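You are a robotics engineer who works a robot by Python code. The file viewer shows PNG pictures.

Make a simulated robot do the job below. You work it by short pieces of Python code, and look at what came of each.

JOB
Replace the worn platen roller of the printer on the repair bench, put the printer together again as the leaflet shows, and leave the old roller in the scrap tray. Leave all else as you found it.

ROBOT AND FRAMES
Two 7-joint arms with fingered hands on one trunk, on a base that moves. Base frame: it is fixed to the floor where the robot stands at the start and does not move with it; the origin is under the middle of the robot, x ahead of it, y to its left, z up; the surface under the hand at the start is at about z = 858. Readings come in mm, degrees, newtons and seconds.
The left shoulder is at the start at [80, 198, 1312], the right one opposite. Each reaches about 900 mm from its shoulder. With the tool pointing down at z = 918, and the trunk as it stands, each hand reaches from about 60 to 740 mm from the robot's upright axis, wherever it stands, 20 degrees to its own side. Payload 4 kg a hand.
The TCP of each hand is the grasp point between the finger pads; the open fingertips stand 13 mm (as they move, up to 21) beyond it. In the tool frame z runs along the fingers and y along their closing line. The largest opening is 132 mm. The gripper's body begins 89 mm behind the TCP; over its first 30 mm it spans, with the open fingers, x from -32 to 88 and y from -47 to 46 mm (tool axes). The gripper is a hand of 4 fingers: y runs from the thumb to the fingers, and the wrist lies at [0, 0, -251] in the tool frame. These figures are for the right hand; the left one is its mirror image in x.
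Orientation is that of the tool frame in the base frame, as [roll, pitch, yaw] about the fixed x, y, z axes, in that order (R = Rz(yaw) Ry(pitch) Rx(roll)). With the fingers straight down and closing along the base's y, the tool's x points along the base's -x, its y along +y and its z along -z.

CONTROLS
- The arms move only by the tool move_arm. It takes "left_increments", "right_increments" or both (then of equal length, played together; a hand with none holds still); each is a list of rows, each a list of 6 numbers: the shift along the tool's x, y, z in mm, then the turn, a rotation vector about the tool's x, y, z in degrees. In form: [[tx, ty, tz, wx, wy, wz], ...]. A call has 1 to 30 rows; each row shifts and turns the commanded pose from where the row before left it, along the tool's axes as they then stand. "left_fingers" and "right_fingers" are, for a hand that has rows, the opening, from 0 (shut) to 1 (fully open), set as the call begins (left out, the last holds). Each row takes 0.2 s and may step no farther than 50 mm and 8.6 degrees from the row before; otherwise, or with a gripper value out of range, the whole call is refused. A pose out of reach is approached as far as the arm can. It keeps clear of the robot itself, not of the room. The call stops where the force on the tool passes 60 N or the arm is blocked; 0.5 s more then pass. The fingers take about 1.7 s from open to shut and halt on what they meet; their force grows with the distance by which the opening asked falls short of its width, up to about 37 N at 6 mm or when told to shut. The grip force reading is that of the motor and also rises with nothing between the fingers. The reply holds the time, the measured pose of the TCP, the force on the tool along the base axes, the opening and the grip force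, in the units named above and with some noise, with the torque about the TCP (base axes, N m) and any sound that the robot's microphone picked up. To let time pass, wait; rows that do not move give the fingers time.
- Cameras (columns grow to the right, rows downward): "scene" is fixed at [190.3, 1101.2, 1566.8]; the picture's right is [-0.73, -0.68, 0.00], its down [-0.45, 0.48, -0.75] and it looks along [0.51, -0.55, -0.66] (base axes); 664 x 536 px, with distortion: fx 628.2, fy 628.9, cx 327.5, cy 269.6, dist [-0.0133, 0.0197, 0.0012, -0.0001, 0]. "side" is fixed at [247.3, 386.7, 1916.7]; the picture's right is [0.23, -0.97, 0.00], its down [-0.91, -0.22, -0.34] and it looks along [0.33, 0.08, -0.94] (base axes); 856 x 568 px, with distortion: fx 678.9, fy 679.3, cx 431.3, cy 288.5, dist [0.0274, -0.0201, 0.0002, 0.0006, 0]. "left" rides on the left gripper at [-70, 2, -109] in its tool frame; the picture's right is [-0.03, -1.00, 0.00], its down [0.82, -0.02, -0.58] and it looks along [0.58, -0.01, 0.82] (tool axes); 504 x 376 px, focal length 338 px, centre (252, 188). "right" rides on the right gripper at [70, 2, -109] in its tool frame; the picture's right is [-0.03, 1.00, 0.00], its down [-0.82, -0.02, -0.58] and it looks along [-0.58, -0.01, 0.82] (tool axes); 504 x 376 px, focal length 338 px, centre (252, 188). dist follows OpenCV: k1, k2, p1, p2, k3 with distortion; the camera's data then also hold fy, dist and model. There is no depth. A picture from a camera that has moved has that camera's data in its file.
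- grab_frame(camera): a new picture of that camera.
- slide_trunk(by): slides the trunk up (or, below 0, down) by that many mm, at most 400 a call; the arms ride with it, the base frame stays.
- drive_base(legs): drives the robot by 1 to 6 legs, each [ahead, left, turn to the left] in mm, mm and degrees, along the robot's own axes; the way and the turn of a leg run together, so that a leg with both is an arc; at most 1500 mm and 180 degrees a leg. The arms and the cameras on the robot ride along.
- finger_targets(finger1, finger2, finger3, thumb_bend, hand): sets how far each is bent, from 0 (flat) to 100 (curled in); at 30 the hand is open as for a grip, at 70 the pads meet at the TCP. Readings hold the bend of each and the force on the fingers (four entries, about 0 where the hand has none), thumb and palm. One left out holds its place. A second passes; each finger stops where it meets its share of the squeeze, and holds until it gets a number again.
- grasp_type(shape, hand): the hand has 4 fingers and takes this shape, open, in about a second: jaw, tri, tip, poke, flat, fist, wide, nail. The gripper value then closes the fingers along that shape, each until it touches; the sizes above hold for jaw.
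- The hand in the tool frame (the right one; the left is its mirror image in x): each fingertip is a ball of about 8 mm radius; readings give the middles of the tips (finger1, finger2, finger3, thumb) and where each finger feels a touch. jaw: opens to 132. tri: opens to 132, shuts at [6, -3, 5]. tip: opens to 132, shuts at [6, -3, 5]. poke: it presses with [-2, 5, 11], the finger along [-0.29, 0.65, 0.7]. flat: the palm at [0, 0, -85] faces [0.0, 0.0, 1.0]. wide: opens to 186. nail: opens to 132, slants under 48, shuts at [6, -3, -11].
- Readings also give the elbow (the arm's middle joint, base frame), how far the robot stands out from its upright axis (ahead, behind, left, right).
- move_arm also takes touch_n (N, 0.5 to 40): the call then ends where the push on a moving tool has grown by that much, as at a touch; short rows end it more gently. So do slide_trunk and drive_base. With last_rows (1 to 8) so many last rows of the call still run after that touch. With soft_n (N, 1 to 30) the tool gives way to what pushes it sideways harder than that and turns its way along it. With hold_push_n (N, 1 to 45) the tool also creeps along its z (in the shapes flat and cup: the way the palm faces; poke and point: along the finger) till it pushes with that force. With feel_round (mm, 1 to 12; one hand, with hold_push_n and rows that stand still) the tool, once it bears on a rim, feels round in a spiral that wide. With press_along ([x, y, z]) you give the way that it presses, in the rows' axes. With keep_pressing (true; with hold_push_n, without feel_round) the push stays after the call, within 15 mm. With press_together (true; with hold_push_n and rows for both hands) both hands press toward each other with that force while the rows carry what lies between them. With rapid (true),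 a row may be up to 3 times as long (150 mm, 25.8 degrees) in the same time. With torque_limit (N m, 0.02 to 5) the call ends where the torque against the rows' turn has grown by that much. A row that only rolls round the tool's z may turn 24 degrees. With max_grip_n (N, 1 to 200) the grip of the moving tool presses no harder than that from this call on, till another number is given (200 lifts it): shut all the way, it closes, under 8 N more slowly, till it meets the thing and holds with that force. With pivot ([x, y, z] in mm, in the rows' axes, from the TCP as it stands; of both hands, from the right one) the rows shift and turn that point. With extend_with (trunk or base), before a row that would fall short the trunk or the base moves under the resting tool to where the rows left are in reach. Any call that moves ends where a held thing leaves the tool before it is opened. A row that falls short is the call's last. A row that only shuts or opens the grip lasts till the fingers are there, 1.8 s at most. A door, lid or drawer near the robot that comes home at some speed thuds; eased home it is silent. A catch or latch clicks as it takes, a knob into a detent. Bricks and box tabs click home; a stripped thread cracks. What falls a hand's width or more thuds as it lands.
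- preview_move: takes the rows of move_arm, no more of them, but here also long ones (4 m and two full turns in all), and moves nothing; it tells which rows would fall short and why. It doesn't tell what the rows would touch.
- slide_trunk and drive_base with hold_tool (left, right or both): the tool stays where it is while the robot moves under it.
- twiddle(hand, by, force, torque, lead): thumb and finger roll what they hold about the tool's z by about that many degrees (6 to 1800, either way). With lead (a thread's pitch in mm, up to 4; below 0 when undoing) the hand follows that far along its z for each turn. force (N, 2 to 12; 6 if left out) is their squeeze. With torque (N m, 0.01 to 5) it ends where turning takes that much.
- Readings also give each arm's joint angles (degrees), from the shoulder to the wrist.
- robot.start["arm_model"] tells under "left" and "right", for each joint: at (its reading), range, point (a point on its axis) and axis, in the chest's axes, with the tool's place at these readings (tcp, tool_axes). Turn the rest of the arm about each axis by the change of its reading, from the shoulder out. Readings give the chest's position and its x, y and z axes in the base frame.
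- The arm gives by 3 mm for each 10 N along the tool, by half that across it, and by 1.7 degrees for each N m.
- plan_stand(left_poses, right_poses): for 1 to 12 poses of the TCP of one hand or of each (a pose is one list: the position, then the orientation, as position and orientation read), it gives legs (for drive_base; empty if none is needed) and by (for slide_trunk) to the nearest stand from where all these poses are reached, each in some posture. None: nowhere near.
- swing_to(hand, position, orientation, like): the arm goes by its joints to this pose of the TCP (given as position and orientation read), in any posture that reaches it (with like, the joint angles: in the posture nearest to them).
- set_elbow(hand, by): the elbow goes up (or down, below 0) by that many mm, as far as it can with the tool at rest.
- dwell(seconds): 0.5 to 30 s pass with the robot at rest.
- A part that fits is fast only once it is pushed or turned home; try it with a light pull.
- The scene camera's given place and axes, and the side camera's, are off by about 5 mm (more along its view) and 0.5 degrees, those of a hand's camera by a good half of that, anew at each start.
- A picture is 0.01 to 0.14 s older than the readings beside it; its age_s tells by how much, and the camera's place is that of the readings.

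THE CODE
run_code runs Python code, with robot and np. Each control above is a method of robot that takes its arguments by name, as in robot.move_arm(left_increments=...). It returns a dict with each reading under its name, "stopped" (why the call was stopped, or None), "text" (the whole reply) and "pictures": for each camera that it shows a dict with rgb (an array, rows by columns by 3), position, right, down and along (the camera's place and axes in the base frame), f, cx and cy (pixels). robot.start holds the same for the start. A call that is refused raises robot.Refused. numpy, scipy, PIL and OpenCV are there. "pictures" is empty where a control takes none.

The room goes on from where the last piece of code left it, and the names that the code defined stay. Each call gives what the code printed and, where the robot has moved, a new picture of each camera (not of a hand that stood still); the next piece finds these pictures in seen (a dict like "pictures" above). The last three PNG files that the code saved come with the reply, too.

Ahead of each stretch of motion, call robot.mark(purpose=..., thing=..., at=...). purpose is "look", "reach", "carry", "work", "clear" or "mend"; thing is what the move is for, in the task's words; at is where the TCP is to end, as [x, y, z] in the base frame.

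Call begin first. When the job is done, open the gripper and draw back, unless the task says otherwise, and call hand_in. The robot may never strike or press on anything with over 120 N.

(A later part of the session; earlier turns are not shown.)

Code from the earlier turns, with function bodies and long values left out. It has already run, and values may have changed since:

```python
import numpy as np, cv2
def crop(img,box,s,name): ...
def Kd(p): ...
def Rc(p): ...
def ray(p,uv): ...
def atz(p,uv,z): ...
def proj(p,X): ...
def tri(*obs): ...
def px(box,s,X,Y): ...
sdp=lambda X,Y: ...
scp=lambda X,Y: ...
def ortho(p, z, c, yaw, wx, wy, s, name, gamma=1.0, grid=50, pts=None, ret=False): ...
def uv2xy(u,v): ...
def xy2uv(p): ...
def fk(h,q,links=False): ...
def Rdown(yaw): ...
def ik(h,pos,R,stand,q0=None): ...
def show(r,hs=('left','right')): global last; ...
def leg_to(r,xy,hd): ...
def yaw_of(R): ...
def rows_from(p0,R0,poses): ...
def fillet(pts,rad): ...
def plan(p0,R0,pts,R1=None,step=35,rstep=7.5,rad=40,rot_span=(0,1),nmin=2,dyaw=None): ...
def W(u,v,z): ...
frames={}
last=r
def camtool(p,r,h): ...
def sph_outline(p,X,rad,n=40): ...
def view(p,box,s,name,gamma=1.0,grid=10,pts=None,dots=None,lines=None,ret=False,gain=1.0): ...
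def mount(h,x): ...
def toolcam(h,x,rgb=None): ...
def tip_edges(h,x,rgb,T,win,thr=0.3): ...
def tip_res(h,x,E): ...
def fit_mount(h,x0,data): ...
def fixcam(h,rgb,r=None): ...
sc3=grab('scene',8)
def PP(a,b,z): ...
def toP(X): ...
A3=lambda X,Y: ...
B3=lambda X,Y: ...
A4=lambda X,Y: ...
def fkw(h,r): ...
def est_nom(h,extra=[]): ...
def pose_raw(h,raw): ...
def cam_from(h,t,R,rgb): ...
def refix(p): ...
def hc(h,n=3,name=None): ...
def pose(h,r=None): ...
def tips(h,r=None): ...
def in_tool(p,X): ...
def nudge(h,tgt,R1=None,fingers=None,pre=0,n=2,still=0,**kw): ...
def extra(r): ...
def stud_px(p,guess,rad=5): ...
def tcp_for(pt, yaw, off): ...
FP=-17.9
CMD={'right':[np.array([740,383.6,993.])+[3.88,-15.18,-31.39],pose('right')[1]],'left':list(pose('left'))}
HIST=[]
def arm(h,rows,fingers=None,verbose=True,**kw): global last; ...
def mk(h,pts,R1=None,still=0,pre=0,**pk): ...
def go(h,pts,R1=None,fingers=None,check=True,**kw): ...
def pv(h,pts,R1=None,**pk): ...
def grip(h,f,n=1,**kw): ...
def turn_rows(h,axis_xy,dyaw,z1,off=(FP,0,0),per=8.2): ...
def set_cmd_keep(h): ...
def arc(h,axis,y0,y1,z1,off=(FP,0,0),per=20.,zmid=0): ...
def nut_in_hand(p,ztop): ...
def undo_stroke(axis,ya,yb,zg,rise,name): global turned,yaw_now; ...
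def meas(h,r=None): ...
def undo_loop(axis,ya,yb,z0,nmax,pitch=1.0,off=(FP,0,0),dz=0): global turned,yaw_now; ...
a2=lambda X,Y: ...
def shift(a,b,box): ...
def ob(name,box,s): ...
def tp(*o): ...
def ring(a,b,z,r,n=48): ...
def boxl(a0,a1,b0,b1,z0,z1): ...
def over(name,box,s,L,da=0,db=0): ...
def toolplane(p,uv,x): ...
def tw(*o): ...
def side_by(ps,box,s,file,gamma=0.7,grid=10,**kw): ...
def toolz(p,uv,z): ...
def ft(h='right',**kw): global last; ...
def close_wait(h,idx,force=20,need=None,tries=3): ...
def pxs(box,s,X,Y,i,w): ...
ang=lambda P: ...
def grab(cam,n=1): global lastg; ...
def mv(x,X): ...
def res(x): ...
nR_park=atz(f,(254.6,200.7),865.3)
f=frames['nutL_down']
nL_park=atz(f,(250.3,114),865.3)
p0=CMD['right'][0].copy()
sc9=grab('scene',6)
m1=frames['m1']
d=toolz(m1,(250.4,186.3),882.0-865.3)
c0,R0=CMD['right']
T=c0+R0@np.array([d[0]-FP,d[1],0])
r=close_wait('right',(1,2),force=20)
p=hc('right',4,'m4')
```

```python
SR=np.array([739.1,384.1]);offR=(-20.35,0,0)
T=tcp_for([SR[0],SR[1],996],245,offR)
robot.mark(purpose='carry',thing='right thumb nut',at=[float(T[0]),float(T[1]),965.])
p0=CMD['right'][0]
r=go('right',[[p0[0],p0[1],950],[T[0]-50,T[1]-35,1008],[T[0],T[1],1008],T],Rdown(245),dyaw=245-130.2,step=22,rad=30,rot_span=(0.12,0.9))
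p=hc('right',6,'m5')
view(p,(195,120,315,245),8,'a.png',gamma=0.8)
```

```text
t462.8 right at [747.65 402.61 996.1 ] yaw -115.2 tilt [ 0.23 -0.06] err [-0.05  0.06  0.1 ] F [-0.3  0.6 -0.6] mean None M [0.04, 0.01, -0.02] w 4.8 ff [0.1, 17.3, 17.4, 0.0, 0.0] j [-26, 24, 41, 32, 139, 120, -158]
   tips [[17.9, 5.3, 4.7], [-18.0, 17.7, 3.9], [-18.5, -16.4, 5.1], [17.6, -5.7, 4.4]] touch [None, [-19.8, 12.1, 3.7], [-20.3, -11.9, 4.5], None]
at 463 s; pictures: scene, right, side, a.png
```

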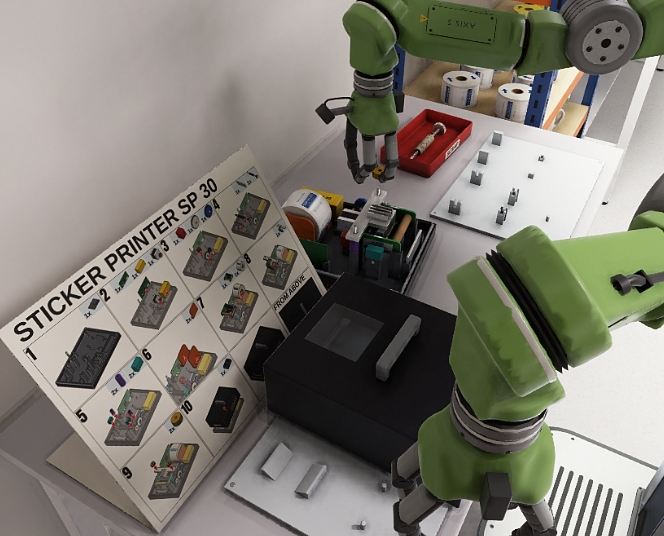

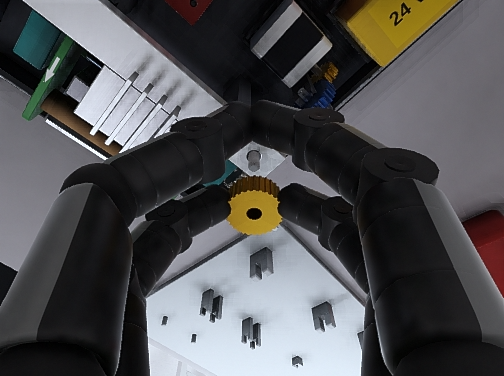

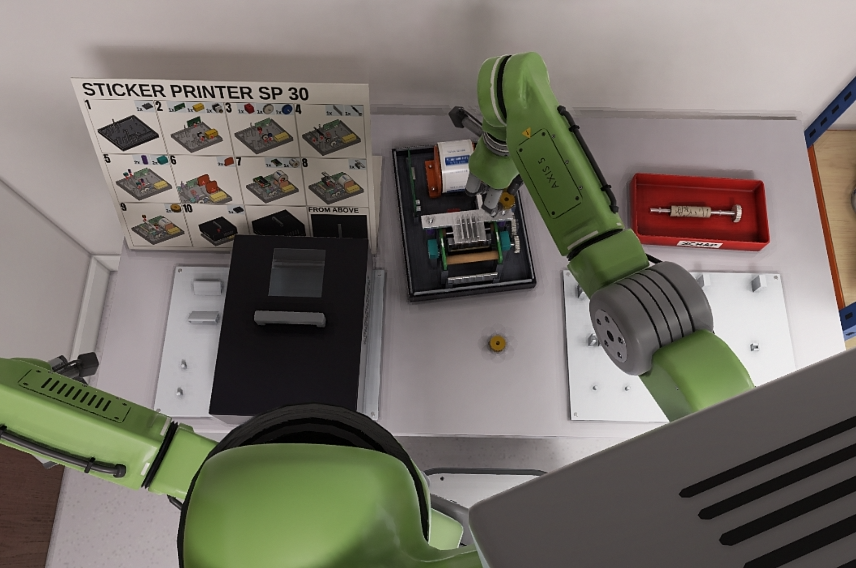

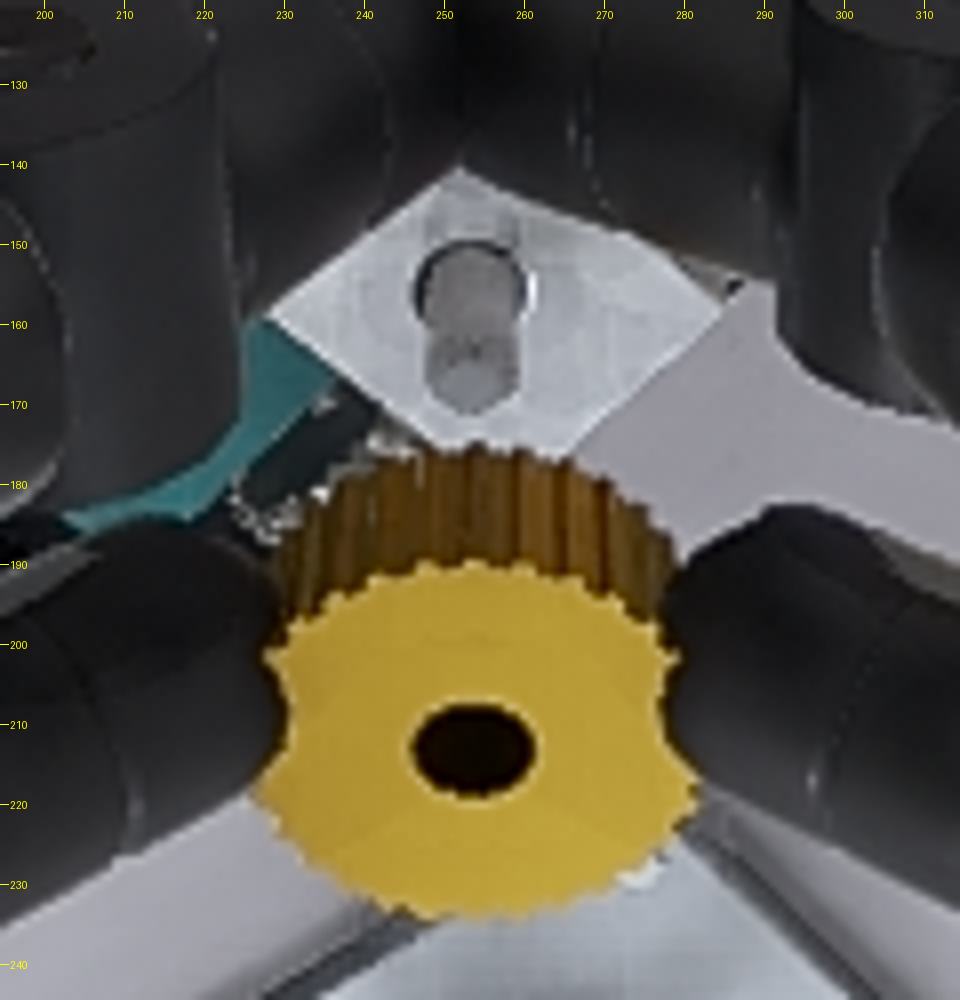

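```python
m5=frames['m5'];zt=(996.1+m5['t'][2])/2
s=toolz(m5,(253.4,167.5),zt-959.5);hb=toolz(m5,(253.5,155.7),zt-946)
print('stud',s.round(2),'bar hole',hb.round(2))
def nutfit(p,hole,front_top,rear_top,front_bot,z=0.8,H=None):
    c=toolz(p,hole,z);a=toolz(p,front_top,z);b=toolz(p,rear_top,z)
    out=[c.round(2),(a[0]-c[0]).round(2),(c[0]-b[0]).round(2)]
    for h in (12,13,14): out.append((h,(toolz(p,front_bot,z+h)[0]-a[0]).round(2)))
    print(out)
nutfit(frames['m2'],(254.4,205.5),(254.4,182),(254.4,227),(254.4,166.8))
nutfit(m5,(253.8,213.2),(253.8,189.5),(254,234.3),(254,174.8))
print(np.degrees(m5['R'][:2,2]),in_tool(m5,m5['t']+[0,0,-1]))
```

```text
stud [-20.44   0.02  36.56] bar hole [-21.34   0.09  50.06]
[array([-16.67,   0.44,   0.8 ]), np.float64(11.78), np.float64(11.88), (12, np.float64(-0.41)), (13, np.float64(-1.03)), (14, np.float64(-1.65))]
[array([-20.79,   0.07,   0.8 ]), np.float64(12.27), np.float64(12.06), (12, np.float64(-0.82)), (13, np.float64(-1.48)), (14, np.float64(-2.13))]
[ 0.14 -0.08] [ 0. -0.  1.]
at 463 s; pictures: none, as the robot has not moved
```

```python
c0,R0=CMD['right'];T=c0+R0@np.array([0.7,0,0]);T[2]=977
r=go('right',[T],step=8)
p=hc('right',6,'m6')
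side_by([m5,p],(60,50,200,170),4.2,'a.png',gamma=0.8)
side_by([m5,p],(240,0,380,120),4.2,'b.png',gamma=0.8)
view(p,(195,120,315,245),6,'c.png',gamma=0.8)
```

```text
t463.9 right at [747.99 403.62 977.31] yaw -115.2 tilt [ 0.24 -0.12] err [0.   0.42 0.31] F [ 0.4 -0.6 -1. ] mean None M [0.0, 0.02, 0.01] w 4.8 ff [0.0, 17.3, 17.5, 0.1, 0.0] j [-26, 25, 38, 32, 141, 117, -156]
   tips [[17.9, 5.3, 4.7], [-18.0, 17.7, 3.9], [-18.5, -16.4, 5.1], [17.6, -5.7, 4.4]] touch [None, [-20.3, 11.8, 4.3], [-19.9, -11.8, 5.5], None]
at 464 s; pictures: scene, right, side, a.png, b.png, c.png
```

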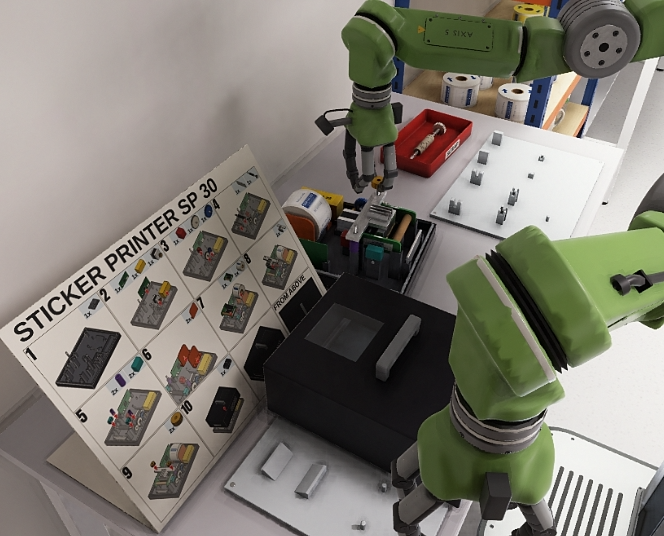

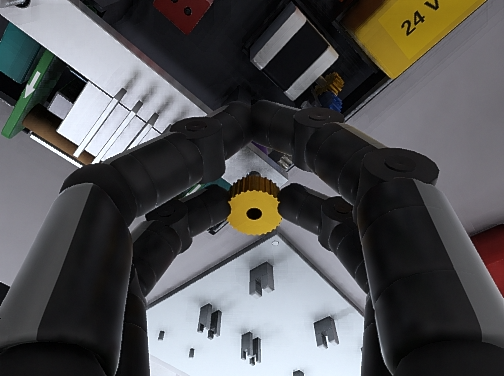

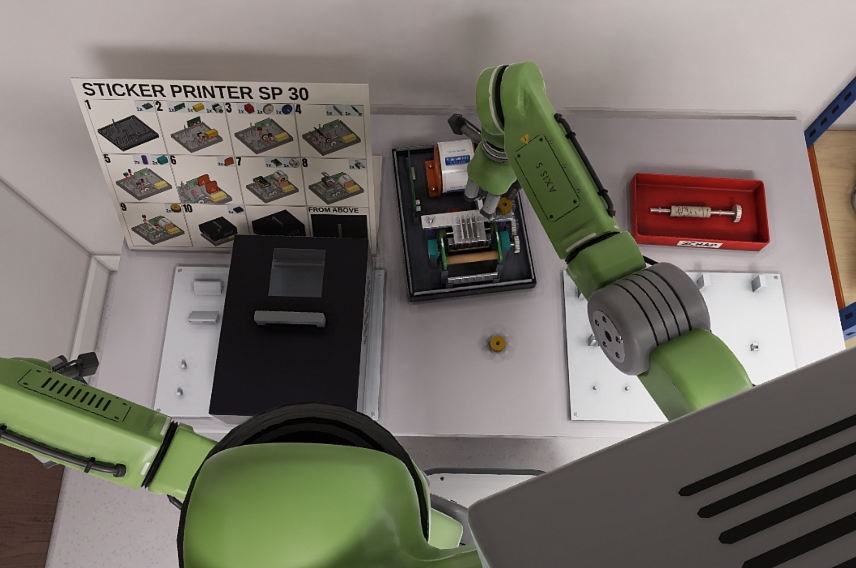

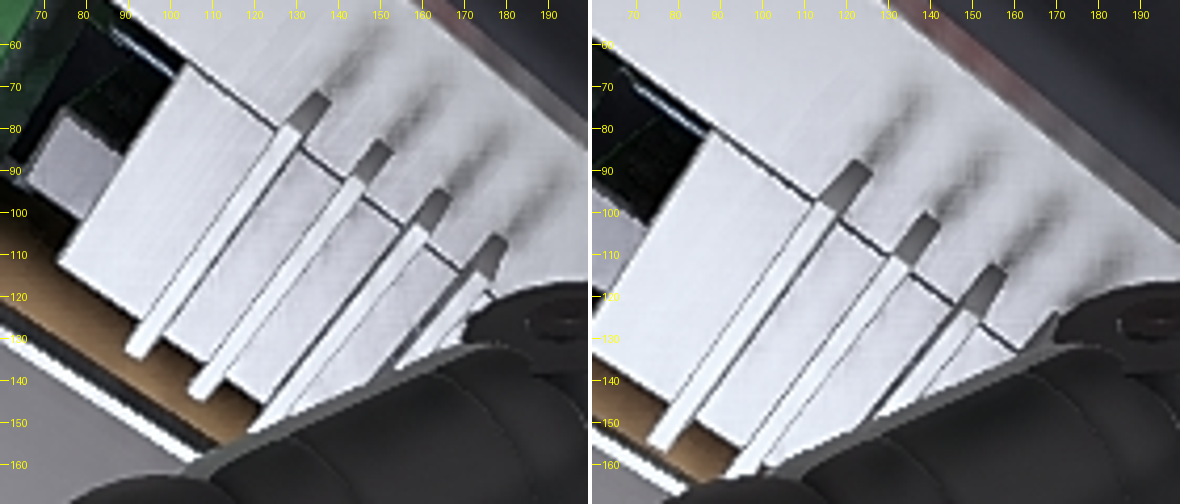

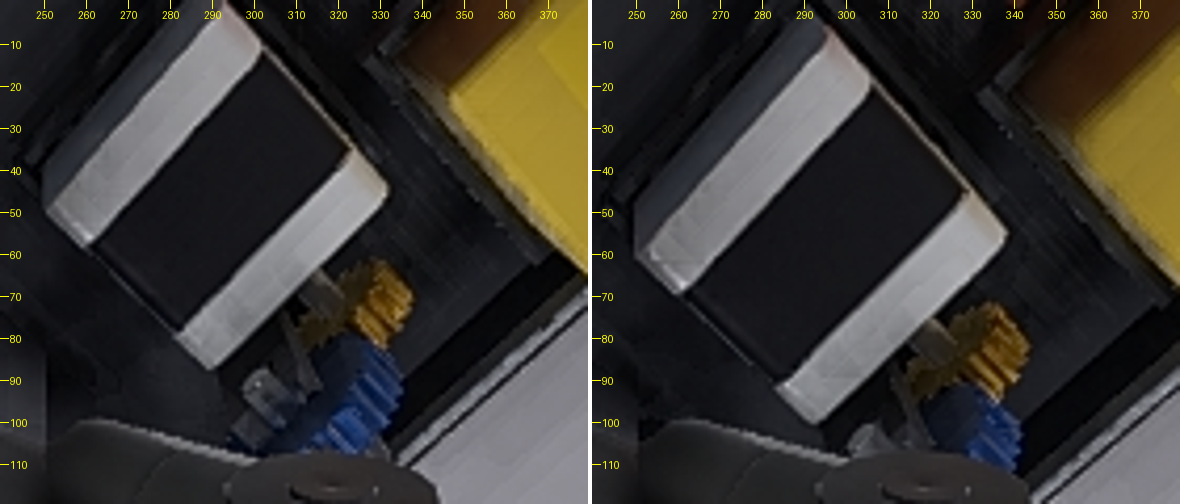

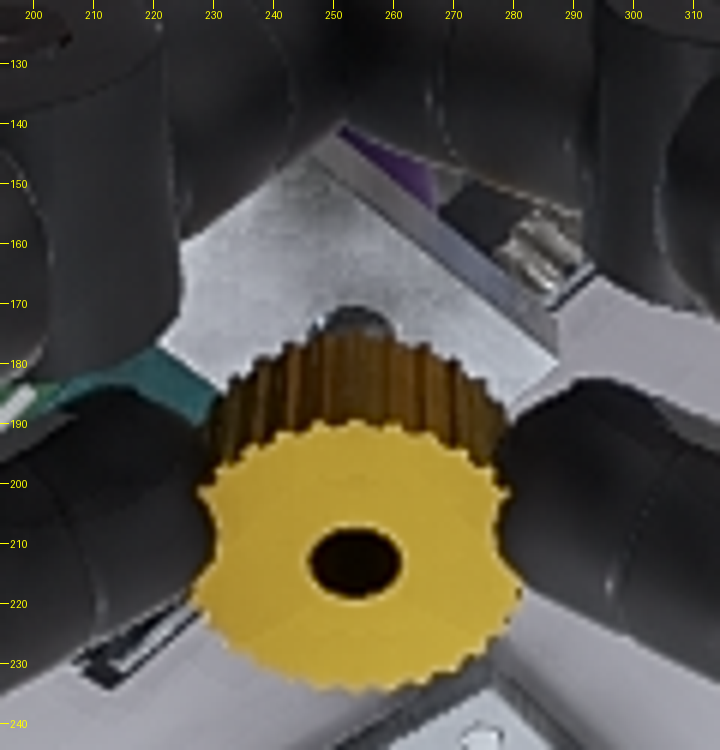

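```python
m6=frames['m6']
for nm,a,b,z in [('hole edge',(253.5,149.5),(253.5,170.3),946),('corner',(284.7,157.7),(287.4,179.8),946),('fin',px((60,50),4.2,132,356),px((60,50),4.2,657-592,450),957),('plate corner',px((60,50),4.2,186,63),px((60,50),4.2,710-592,130),946)]:
    A=toolz(m5,a,996.06-z);B=toolz(m6,b,977.3-z);print(nm,A.round(2),B.round(2),(B-A).round(2))
```

```text
hole edge [-17.54   0.2   50.06] [-18.78   0.11  31.3 ] [ -1.24  -0.1  -18.76]
corner [-23.13  16.98  50.06] [-24.94  16.9   31.3 ] [ -1.81  -0.08 -18.76]
fin [ -0.59 -77.97  39.06] [ -2.16 -78.19  20.3 ] [ -1.58  -0.22 -18.76]
plate corner [ 28.93 -67.17  50.06] [ 27.61 -67.56  31.3 ] [ -1.32  -0.4  -18.76]
at 464 s; pictures: none, as the robot has not moved
```

```python
c0,R0=CMD['right'];T=c0+R0@np.array([-0.45,-0.1,0])
robot.mark(purpose='work',thing='right thumb nut',at=[float(T[0]),float(T[1]),962.])
r=go('right',[[T[0],T[1],976],[T[0],T[1],960.5]],step=1.5,rad=0.2,touch_n=2)
p=hc('right',6,'m7');print(r.get('heard'))
side_by([m6,p],(205,150,305,245),6,'c.png',gamma=0.8)
```

```text
t466.6 right at [747.44 403.57 965.61] yaw -115.2 tilt [0.22 0.02] err [-0.27  0.63  5.11] F [ 0.3  0.8 -2.2] mean None M [0.05, -0.02, 0.04] w 4.9 ff [0.0, 17.4, 17.0, 0.0, 0.0] j [-26, 26, 36, 32, 142, 115, -154]
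   STOP stopped in row 11 (right hand): the force on the tool changed by as much as was asked; the commanded pose now lies on the row's line, as far along as the tool got
   tips [[17.9, 5.3, 4.7], [-18.0, 17.7, 3.9], [-17.5, -16.1, 5.2], [17.6, -5.7, 4.4]] touch [None, [-18.9, 13.1, 4.3], [-19.9, -11.5, 5.1], None]
None
at 467 s; pictures: scene, right, side, c.png
```

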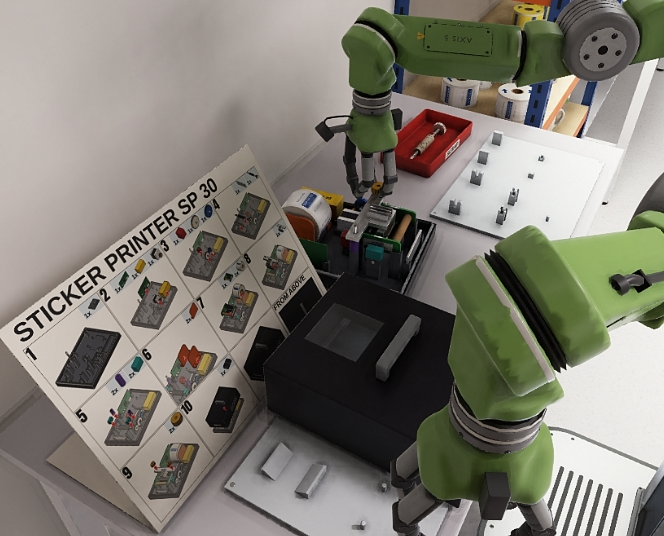

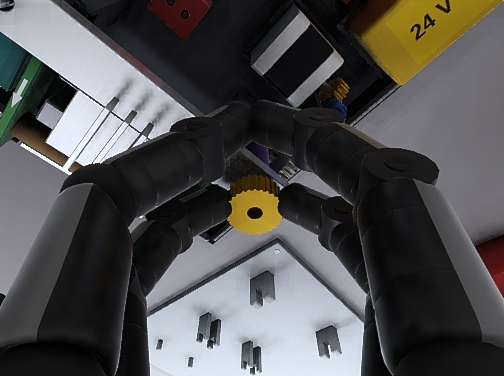

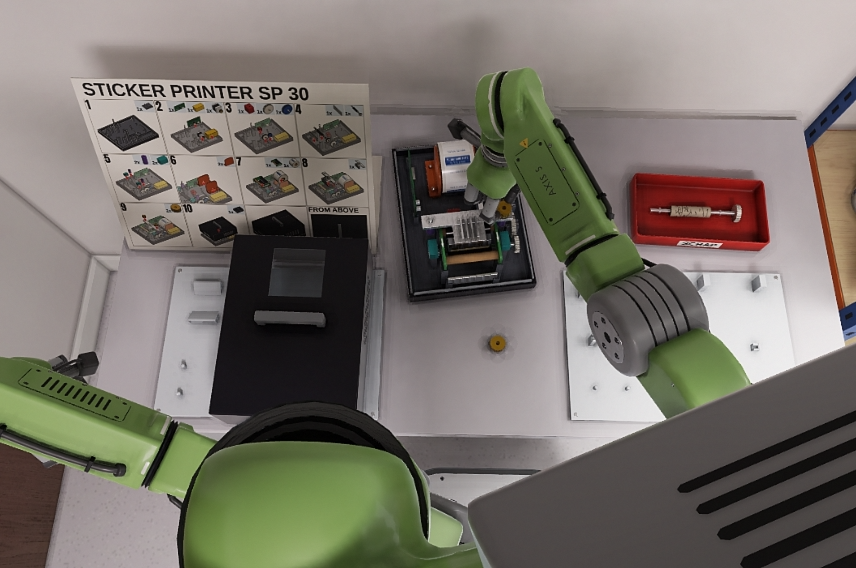

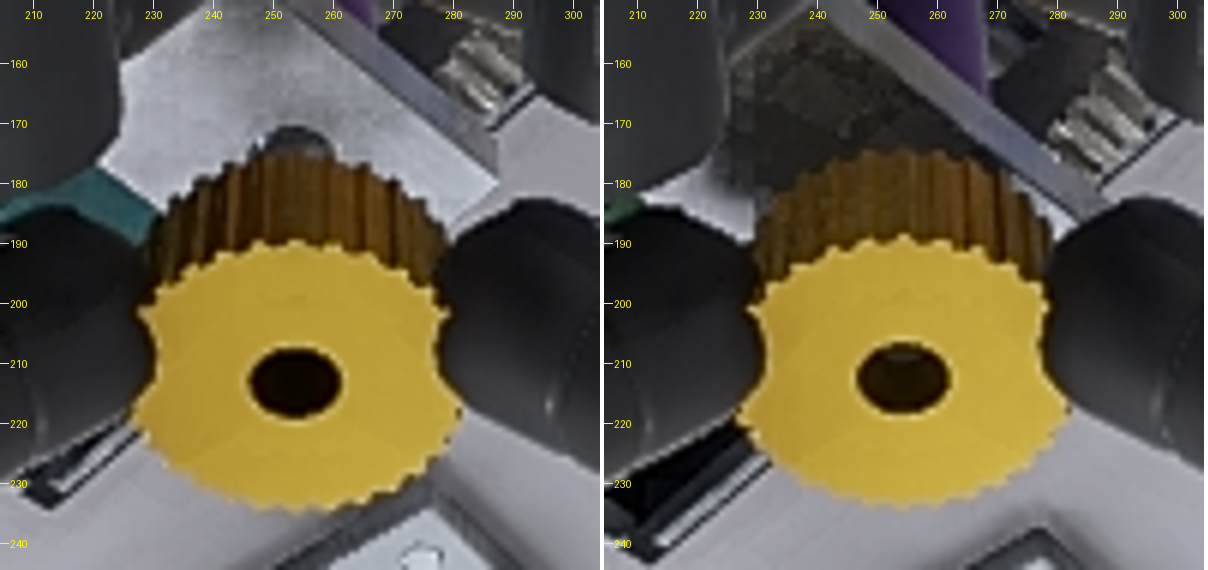

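```python
t,R=meas('right'); axR=(t+R@np.array([-20.45,0.2,0]))[:2]; print(axR, CMD['right'][0])
yaw_now=yaw_of(CMD['right'][1])%360; turned=0
rows=arc('right',axR,yaw_now,10,964.2,off=(-20.45,0.2,0),per=14)
print(robot.preview_move(right_increments=rows)['text'].split('\n')[0])
r=arm('right',rows+[[0]*6]*2,rapid=True,torque_limit=0.3)
turned+=yaw_now-yaw_of(meas('right')[1]);yaw_now=yaw_of(CMD['right'][1])
p=hc('right',4,'m8');print(turned,r.get('heard'))
side_by([frames['m7'],p],(205,150,305,245),6,'c.png',gamma=0.8)
```

```text
[738.92 384.97] [747.44 403.57 965.61]
every row is in reach
t470.6 right at [717.86 380.7  965.59] yaw 9.8 tilt [-0.4  -0.06] err [-0.96 -0.53  1.39] F [-4.2 -2.  -0.2] mean [-3.97, -3.0, -0.93] M [-0.05, 0.05, 0.02] w 4.8 ff [0.0, 18.2, 20.1, 0.1, 0.0] j [-26, 24, 18, 63, 132, 132, 70]
   tips [[17.9, 5.3, 4.7], [-18.0, 17.7, 3.9], [-17.8, -17.1, 5.1], [17.6, -5.7, 4.4]] touch [None, [-19.9, 13.2, 3.6], [-20.5, -11.3, 5.1], None]
235.07684599049844 None
at 471 s; pictures: scene, right, side, c.png
```

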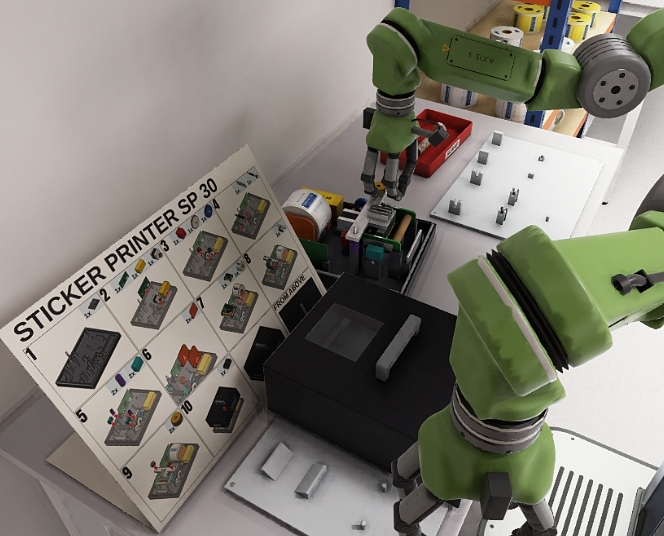

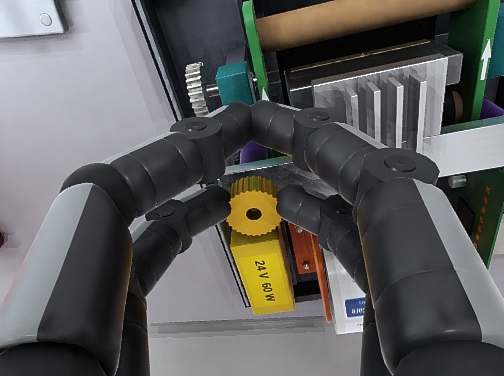

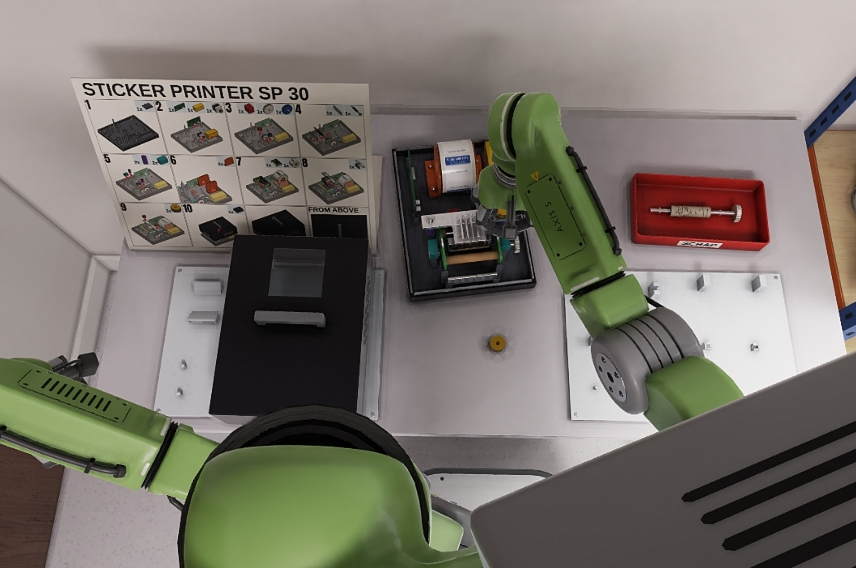

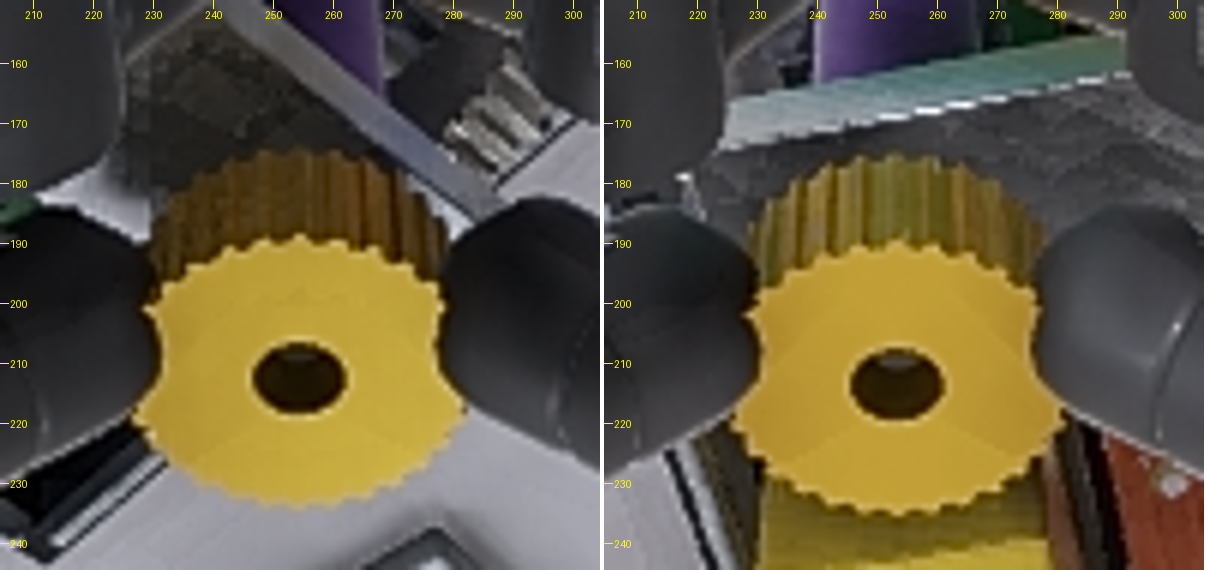

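```python
def arc2(h,ax0,ax1,y0,y1,z1,off,per=20.,zmid=0):
    t,R=CMD[h];n=int(np.ceil(abs(y1-y0)/per))+1
    w=np.ones(n);w[0]=w[-1]=0.5;k=np.cumsum(w)/w.sum()
    poses=[(tcp_for([*(np.array(ax0)*(1-kk)+np.array(ax1)*kk),t[2]+(z1-t[2])*kk+zmid*np.sin(np.pi*kk)],y0+(y1-y0)*kk,off),Rdown(y0+(y1-y0)*kk)) for kk in k]
    return rows_from(t,R,poses)
def cur_yaw(ref):
    y=yaw_of(CMD['right'][1]);return y+360*round((ref-y)/360)
def tight_loop(axA,axB,ya,yb,ztop0,n,off,tl=0.3,per=16,zmin=962.0,dz=1.0,force=20):
    global yaw_now,turned
    idx=(1,2) if off[0]<0 else (0,4)
    for i in range(n):
        zg=max(zmin,ztop0-turned/360+dz)
        t,R=CMD['right'];ax_now=(t+R@np.array(off))[:2]
        r=arm('right',[[0]*6]*2+arc2('right',ax_now,axA,yaw_now,ya,zg,off,per=23,zmid=1.0),0.22,rapid=True,verbose=False);yaw_now=cur_yaw(ya)
        if r['stopped']: print(r['stopped']);return False
        F0=r['right_wrist_force']
        r=close_wait('right',idx,force=force);ff=r['right_finger forces'];z1=r['right_position'][2];F1=r['right_wrist_force']
        if min(ff[k] for k in idx)<8: print('bad grip',ff);return False
        ym0=yaw_of(meas('right')[1]);ym0+=360*round((ya-ym0)/360)
        r=arm('right',arc2('right',axA,axB,yaw_now,yb,max(zmin-0.6,zg-(ya-yb)/360),off,per=per)+[[0]*6]*2,rapid=True,torque_limit=tl,verbose=False)
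        j=r['right_joint angles'];ym=yaw_of(meas('right')[1]);
        ym+=360*np.ceil((yb-8-ym)/360)
        turned+=ym0-ym;yaw_now=cur_yaw(ym);Fm=r.get('right_mean force',r['right_wrist_force'])
        print(r['clock'],'turned',round(turned),'yaw',round(ym,1),'zg',round(zg,1),z1,'->',r['right_position'][2],'F0',F0,'F1',F1,'F',Fm,'M',r['right_moment'],'ff',r['right_finger forces'][:5],r['right_touch'],r['stopped'],r.get('heard'))
        if r['stopped'] or np.hypot(*Fm[:2])>9: return False
    return True
axA,axB=(738.9,384.9),(738.3,384.0)
tight_loop(axA,axB,245,10,964.2,3,(FP,0,0))
p=hc('right',4,'m9')
side_by([frames['m8'],p],(205,150,305,245),6,'c.png',gamma=0.8)
```

```text
484.2 turned 470 yaw 10.1 zg 964.5 966.6 -> 966.1 F0 [-0.9, 0.2, 0.2] F1 [0.1, -1.4, -2.4] F [0.67, -2.43, -0.04] M [-0.01, 0.0, -0.03] ff [0.0, 17.1, 20.0, 0.1, 0.0] [None, [-18.4, 13.4, 5.0], [-18.4, -11.4, 5.0], None] None None
493.8 turned 705 yaw 10.2 zg 963.9 965.0 -> 963.3 F0 [-0.5, 1.5, -0.3] F1 [0.3, -0.9, -2.2] F [-1.0, 0.95, 0.69] M [-0.01, 0.01, 0.04] ff [0.0, 19.3, 17.8, 0.1, 0.0] [None, [-19.4, 12.9, 3.7], [-18.6, -11.6, 3.9], None] None None
503.2 turned 940 yaw 9.8 zg 963.2 963.8 -> 962.6 F0 [-0.1, -0.5, 0.4] F1 [0.9, 0.1, -1.8] F [1.24, 0.68, 0.11] M [-0.02, 0.0, 0.07] ff [0.0, 18.8, 18.0, 0.1, 0.0] [None, [-18.9, 12.3, 4.6], [-18.0, -11.4, 5.4], None] None None
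at 503 s; pictures: scene, right, left, side, c.png
```

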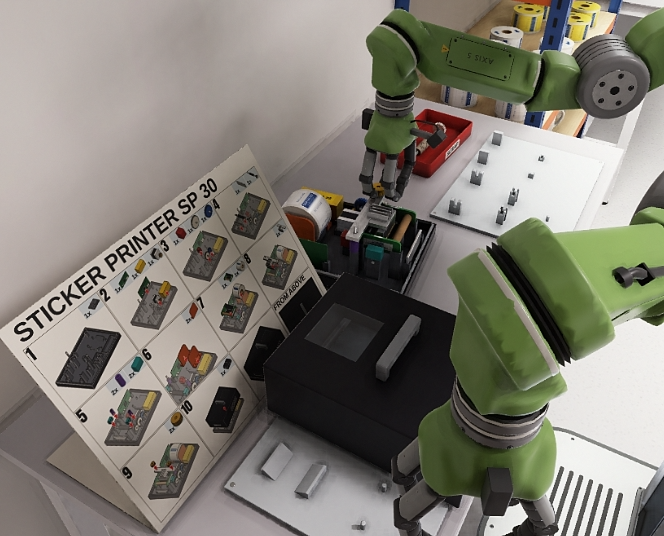

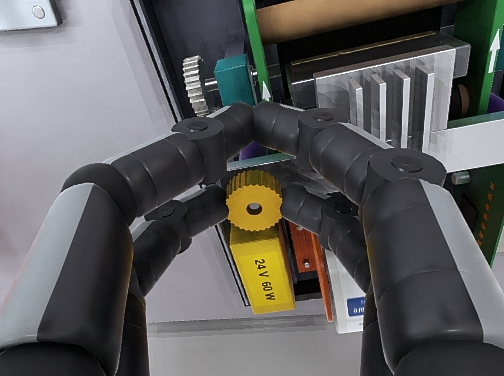

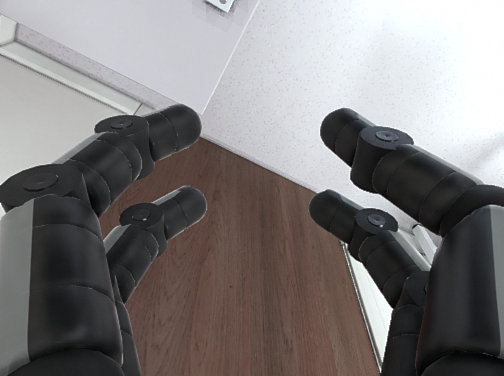

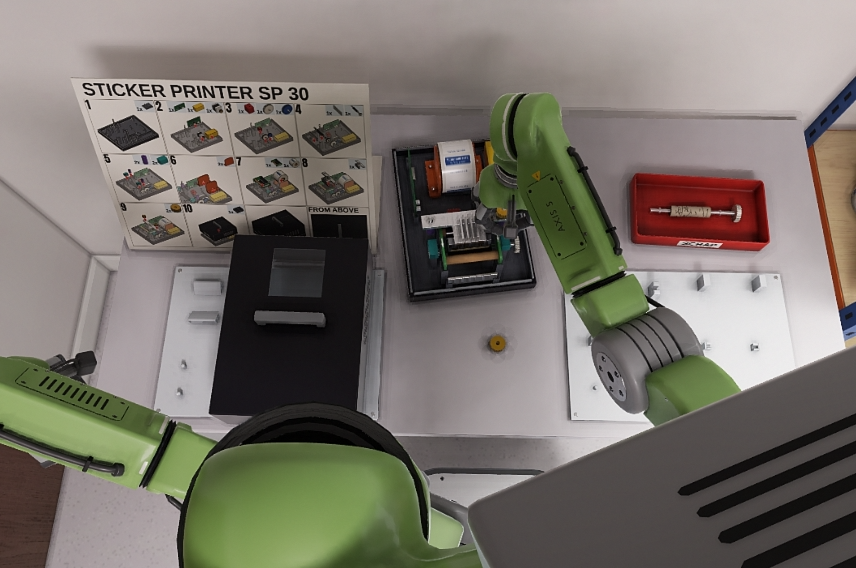

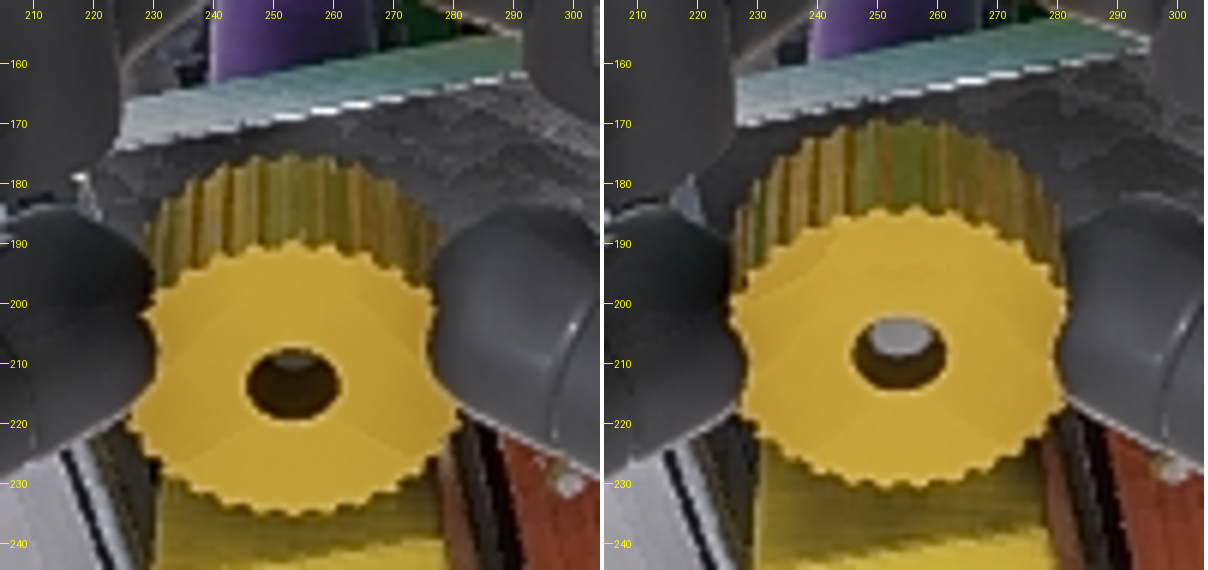

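```python
ok=tight_loop(axA,axB,245,10,964.2,1,(FP,0,0),tl=0.25,per=16)
if ok: ok=tight_loop(axA,axB,245,10,964.2,2,(FP,0,0),tl=0.25,per=11)
p=hc('right',4,'m10')
side_by([frames['n1'],p],(205,150,305,245),6,'c.png',gamma=0.8)
view(frames['r10'],(205,150,305,245),6,'b.png',gamma=0.8)
```

```text
517.4 turned 1175 yaw 9.9 zg 962.6 960.9 -> 960.8 F0 [0.8, 0.0, -0.4] F1 [-0.9, -0.1, -1.9] F [0.25, -1.21, -3.29] M [-0.04, 0.04, 0.01] ff [0.0, 16.9, 17.8, 0.1, 0.0] [None, [-18.7, 13.3, 3.6], [-17.9, -12.5, 4.4], None] None None
529.8 turned 1410 yaw 9.7 zg 962.0 962.3 -> 961.6 F0 [-0.2, -0.4, 1.1] F1 [0.9, 0.8, -1.7] F [-1.25, 2.52, -2.36] M [0.04, 0.06, 0.09] ff [0.0, 19.3, 16.3, 0.0, 0.0] [None, [-19.1, 12.3, 5.5], [-18.1, -13.5, 3.9], None] None None
546.4 turned 1645 yaw 10.3 zg 962.0 961.6 -> 961.4 F0 [-0.5, 0.2, 0.2] F1 [-1.9, -2.1, -1.1] F [-1.61, 0.74, -0.62] M [-0.03, 0.01, 0.22] ff [0.0, 19.9, 19.3, 0.0, 0.1] [None, [-19.4, 12.1, 4.9], [-17.5, -11.1, 4.5], None] None None
at 550 s; pictures: scene, side, c.png, b.png
```

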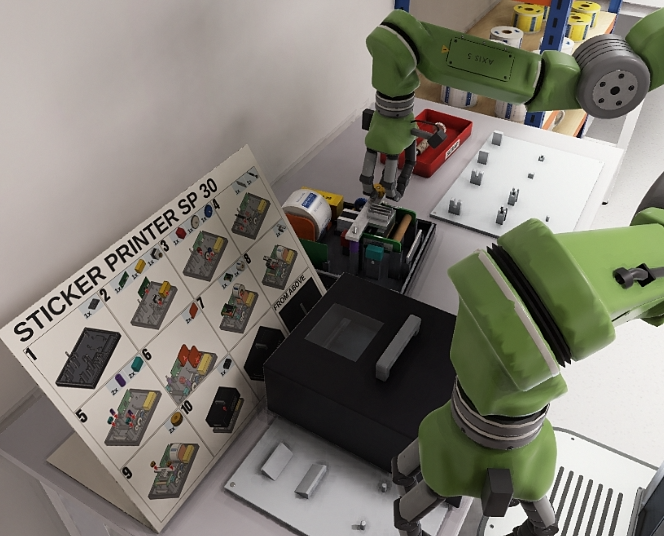

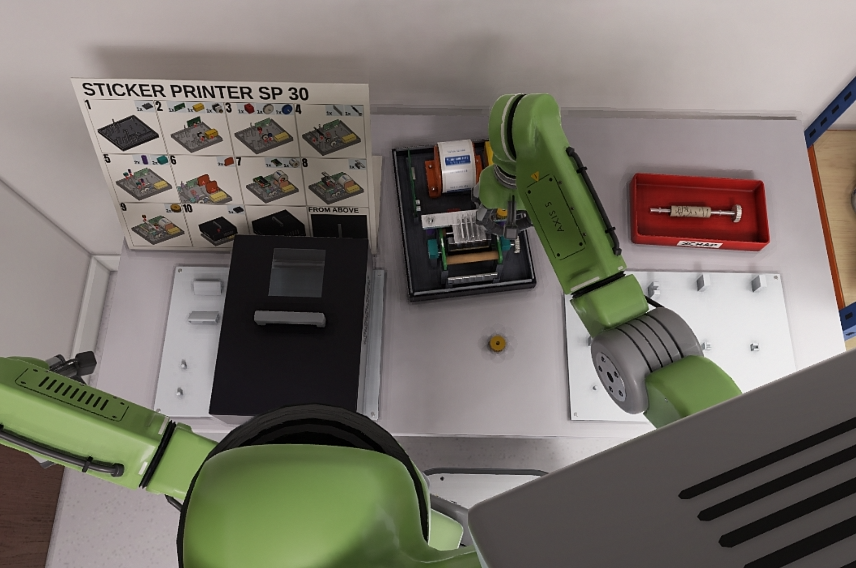

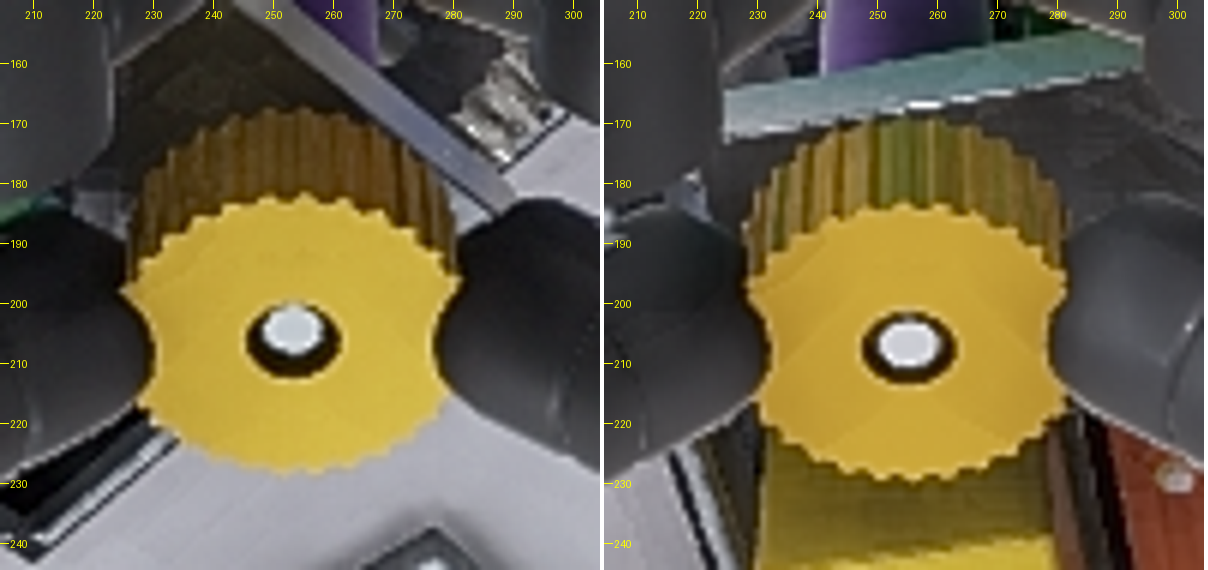

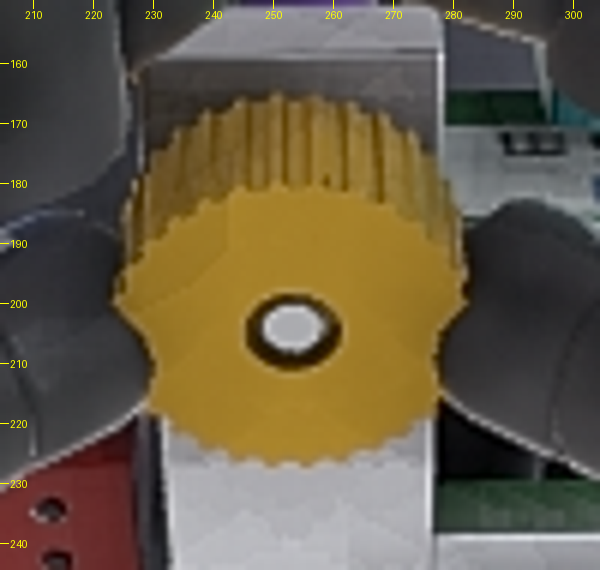

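```python
pa=hc('right',6,'m11')
r=arm('right',[[0,0,0,0,0,2.5]]*5+[[0]*6]*3,pivot=[-18.2,0,0],torque_limit=0.15)
pb=hc('right',6,'m12');print(r.get('heard'))
side_by([pa,pb],(215,160,295,240),7.5,'c.png',gamma=0.8)
def knurl(p,c,z=1.5):
    C=toolz(p,c,z);th=np.radians(np.arange(-50,50,0.5))
    out=[]
    for base in (0,np.pi):
        X=np.array([C+np.array([11.8*np.cos(base+t),11.8*np.sin(base+t),0]) for t in th]);uv=proj(p,p['t']+X@p['R'].T)
        import scipy.ndimage as ndi
        v=ndi.map_coordinates(np.asarray(p['rgb'])[...,0].astype(float),[uv[:,1],uv[:,0]],order=1);v=v-ndi.gaussian_filter1d(v,20)
        best=max([(abs((v*np.exp(-1j*n*th)).sum()),n) for n in range(20,44)])
        out.append((best[1],round(-np.degrees(np.angle((v*np.exp(-1j*30*th)).sum()))/30,1)))
    return out
print(knurl(pa,(255.3,207.4)),knurl(pb,(255.3,207.4)))
```

```text
t557.2 right at [720.3  383.   962.45] yaw -2.0 tilt [0.03 0.06] err [-0.14 -1.53  0.73] F [-0.3 -0.1 -2.3] mean [-0.71, 0.76, -2.86] M [0.01, 0.08, 0.25] w 7.1 ff [0.0, 20.3, 19.6, 0.0, 0.1] j [-26, 25, 16, 64, 132, 131, 83]
   tips [[18.6, 5.4, 4.5], [-17.5, 17.9, 5.3], [-17.6, -16.6, 4.7], [18.5, -5.0, 4.7]] touch [None, [-18.3, 13.2, 5.7], [-18.4, -10.7, 5.0], None]
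None
[(29, np.float64(-0.4)), (30, np.float64(-0.1))] [(30, np.float64(-2.0)), (29, np.float64(-2.2))]
at 561 s; pictures: scene, right, side, c.png
```

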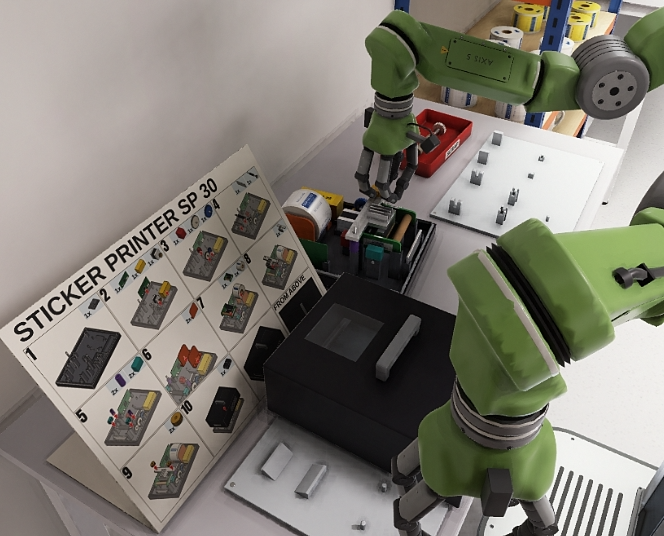

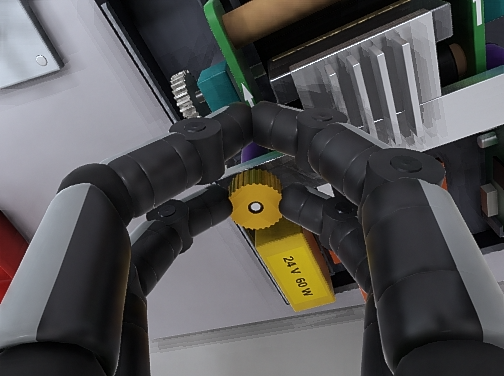

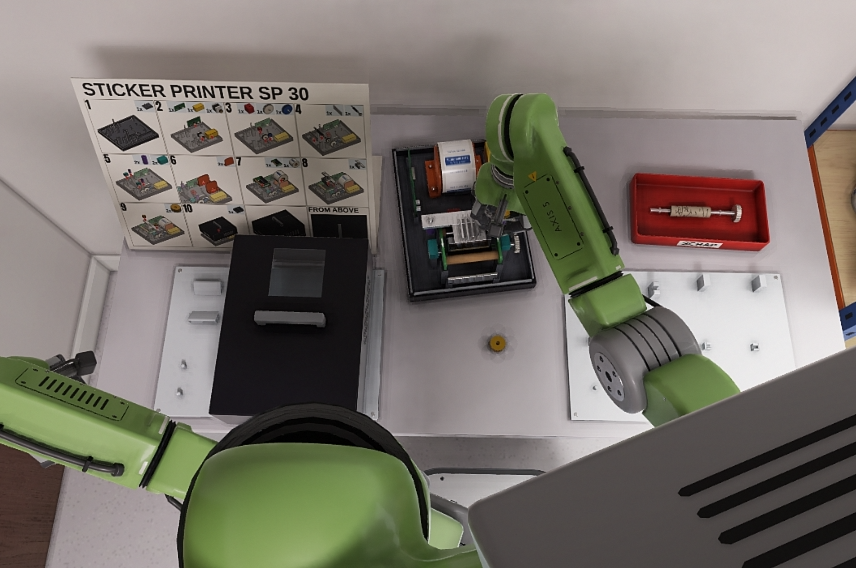

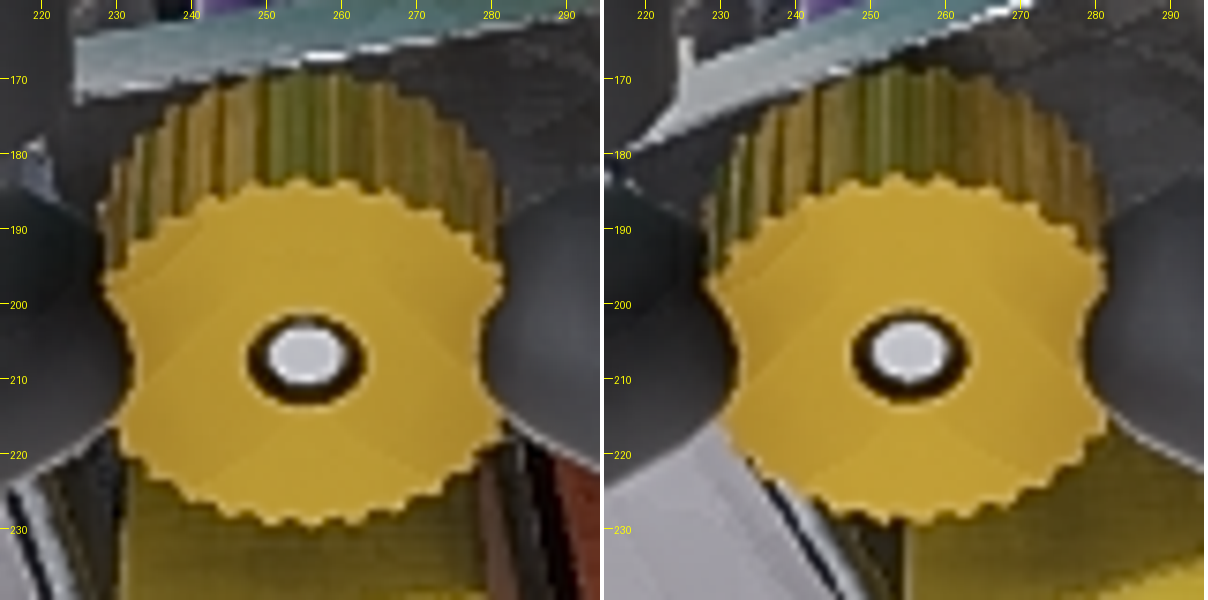

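```python
def nut_torque(off,n=4):
    out=[]
    for i in range(n):
        r=robot.dwell(seconds=0.5);global last;last=r
        F=np.array(r['right_wrist_force']);Fm=np.array(r.get('right_mean force',F));M=np.array(r['right_moment']);R=meas('right',r)[1]
        out.append(M[2]-np.cross(R@np.array(off)/1000,Fm)[2])
        if r.get('heard'):print(r['heard'])
    return np.round(out,3),round(float(np.mean(out)),3)
print(nut_torque((-18.2,0,0)));print(last['text'][-600:])
```

```text
(array([0.2 , 0.23, 0.22, 0.25]), 0.223)
bend: [71.0, 64.0, 65.0, 72.0]
right_finger forces: [0.0, 20.1, 19.8, 0.0, 0.0, 0.0]
right_fingertips: [[18.6, 5.4, 4.5], [-17.5, 17.9, 5.3], [-17.6, -16.6, 4.7], [18.5, -5.0, 4.7]]
right_touch: [-, [-19.0, 13.0, 4.7], [-18.0, -11.6, 5.3], -]
right_joint angles: [-26.0, 24.7, 15.9, 63.5, 132.5, 130.8, 83.0]
right_elbow: [480.1, 190.3, 1175.7]
trunk travel left (down, up): [-843.0, -3.0]
robot x, y, heading: [199.7, 239.1, 12.3]
stands out: [596.0, 275.0, 639.0, 286.0]
chest position: [199.7, 241.3, 1433.4]
chest axes: [[0.9763, 0.2162, -0.002], [-0.2162, 0.9763, -0.0016], [0.0016, 0.002, 1.0]]
at 569 s; pictures: scene, side
```

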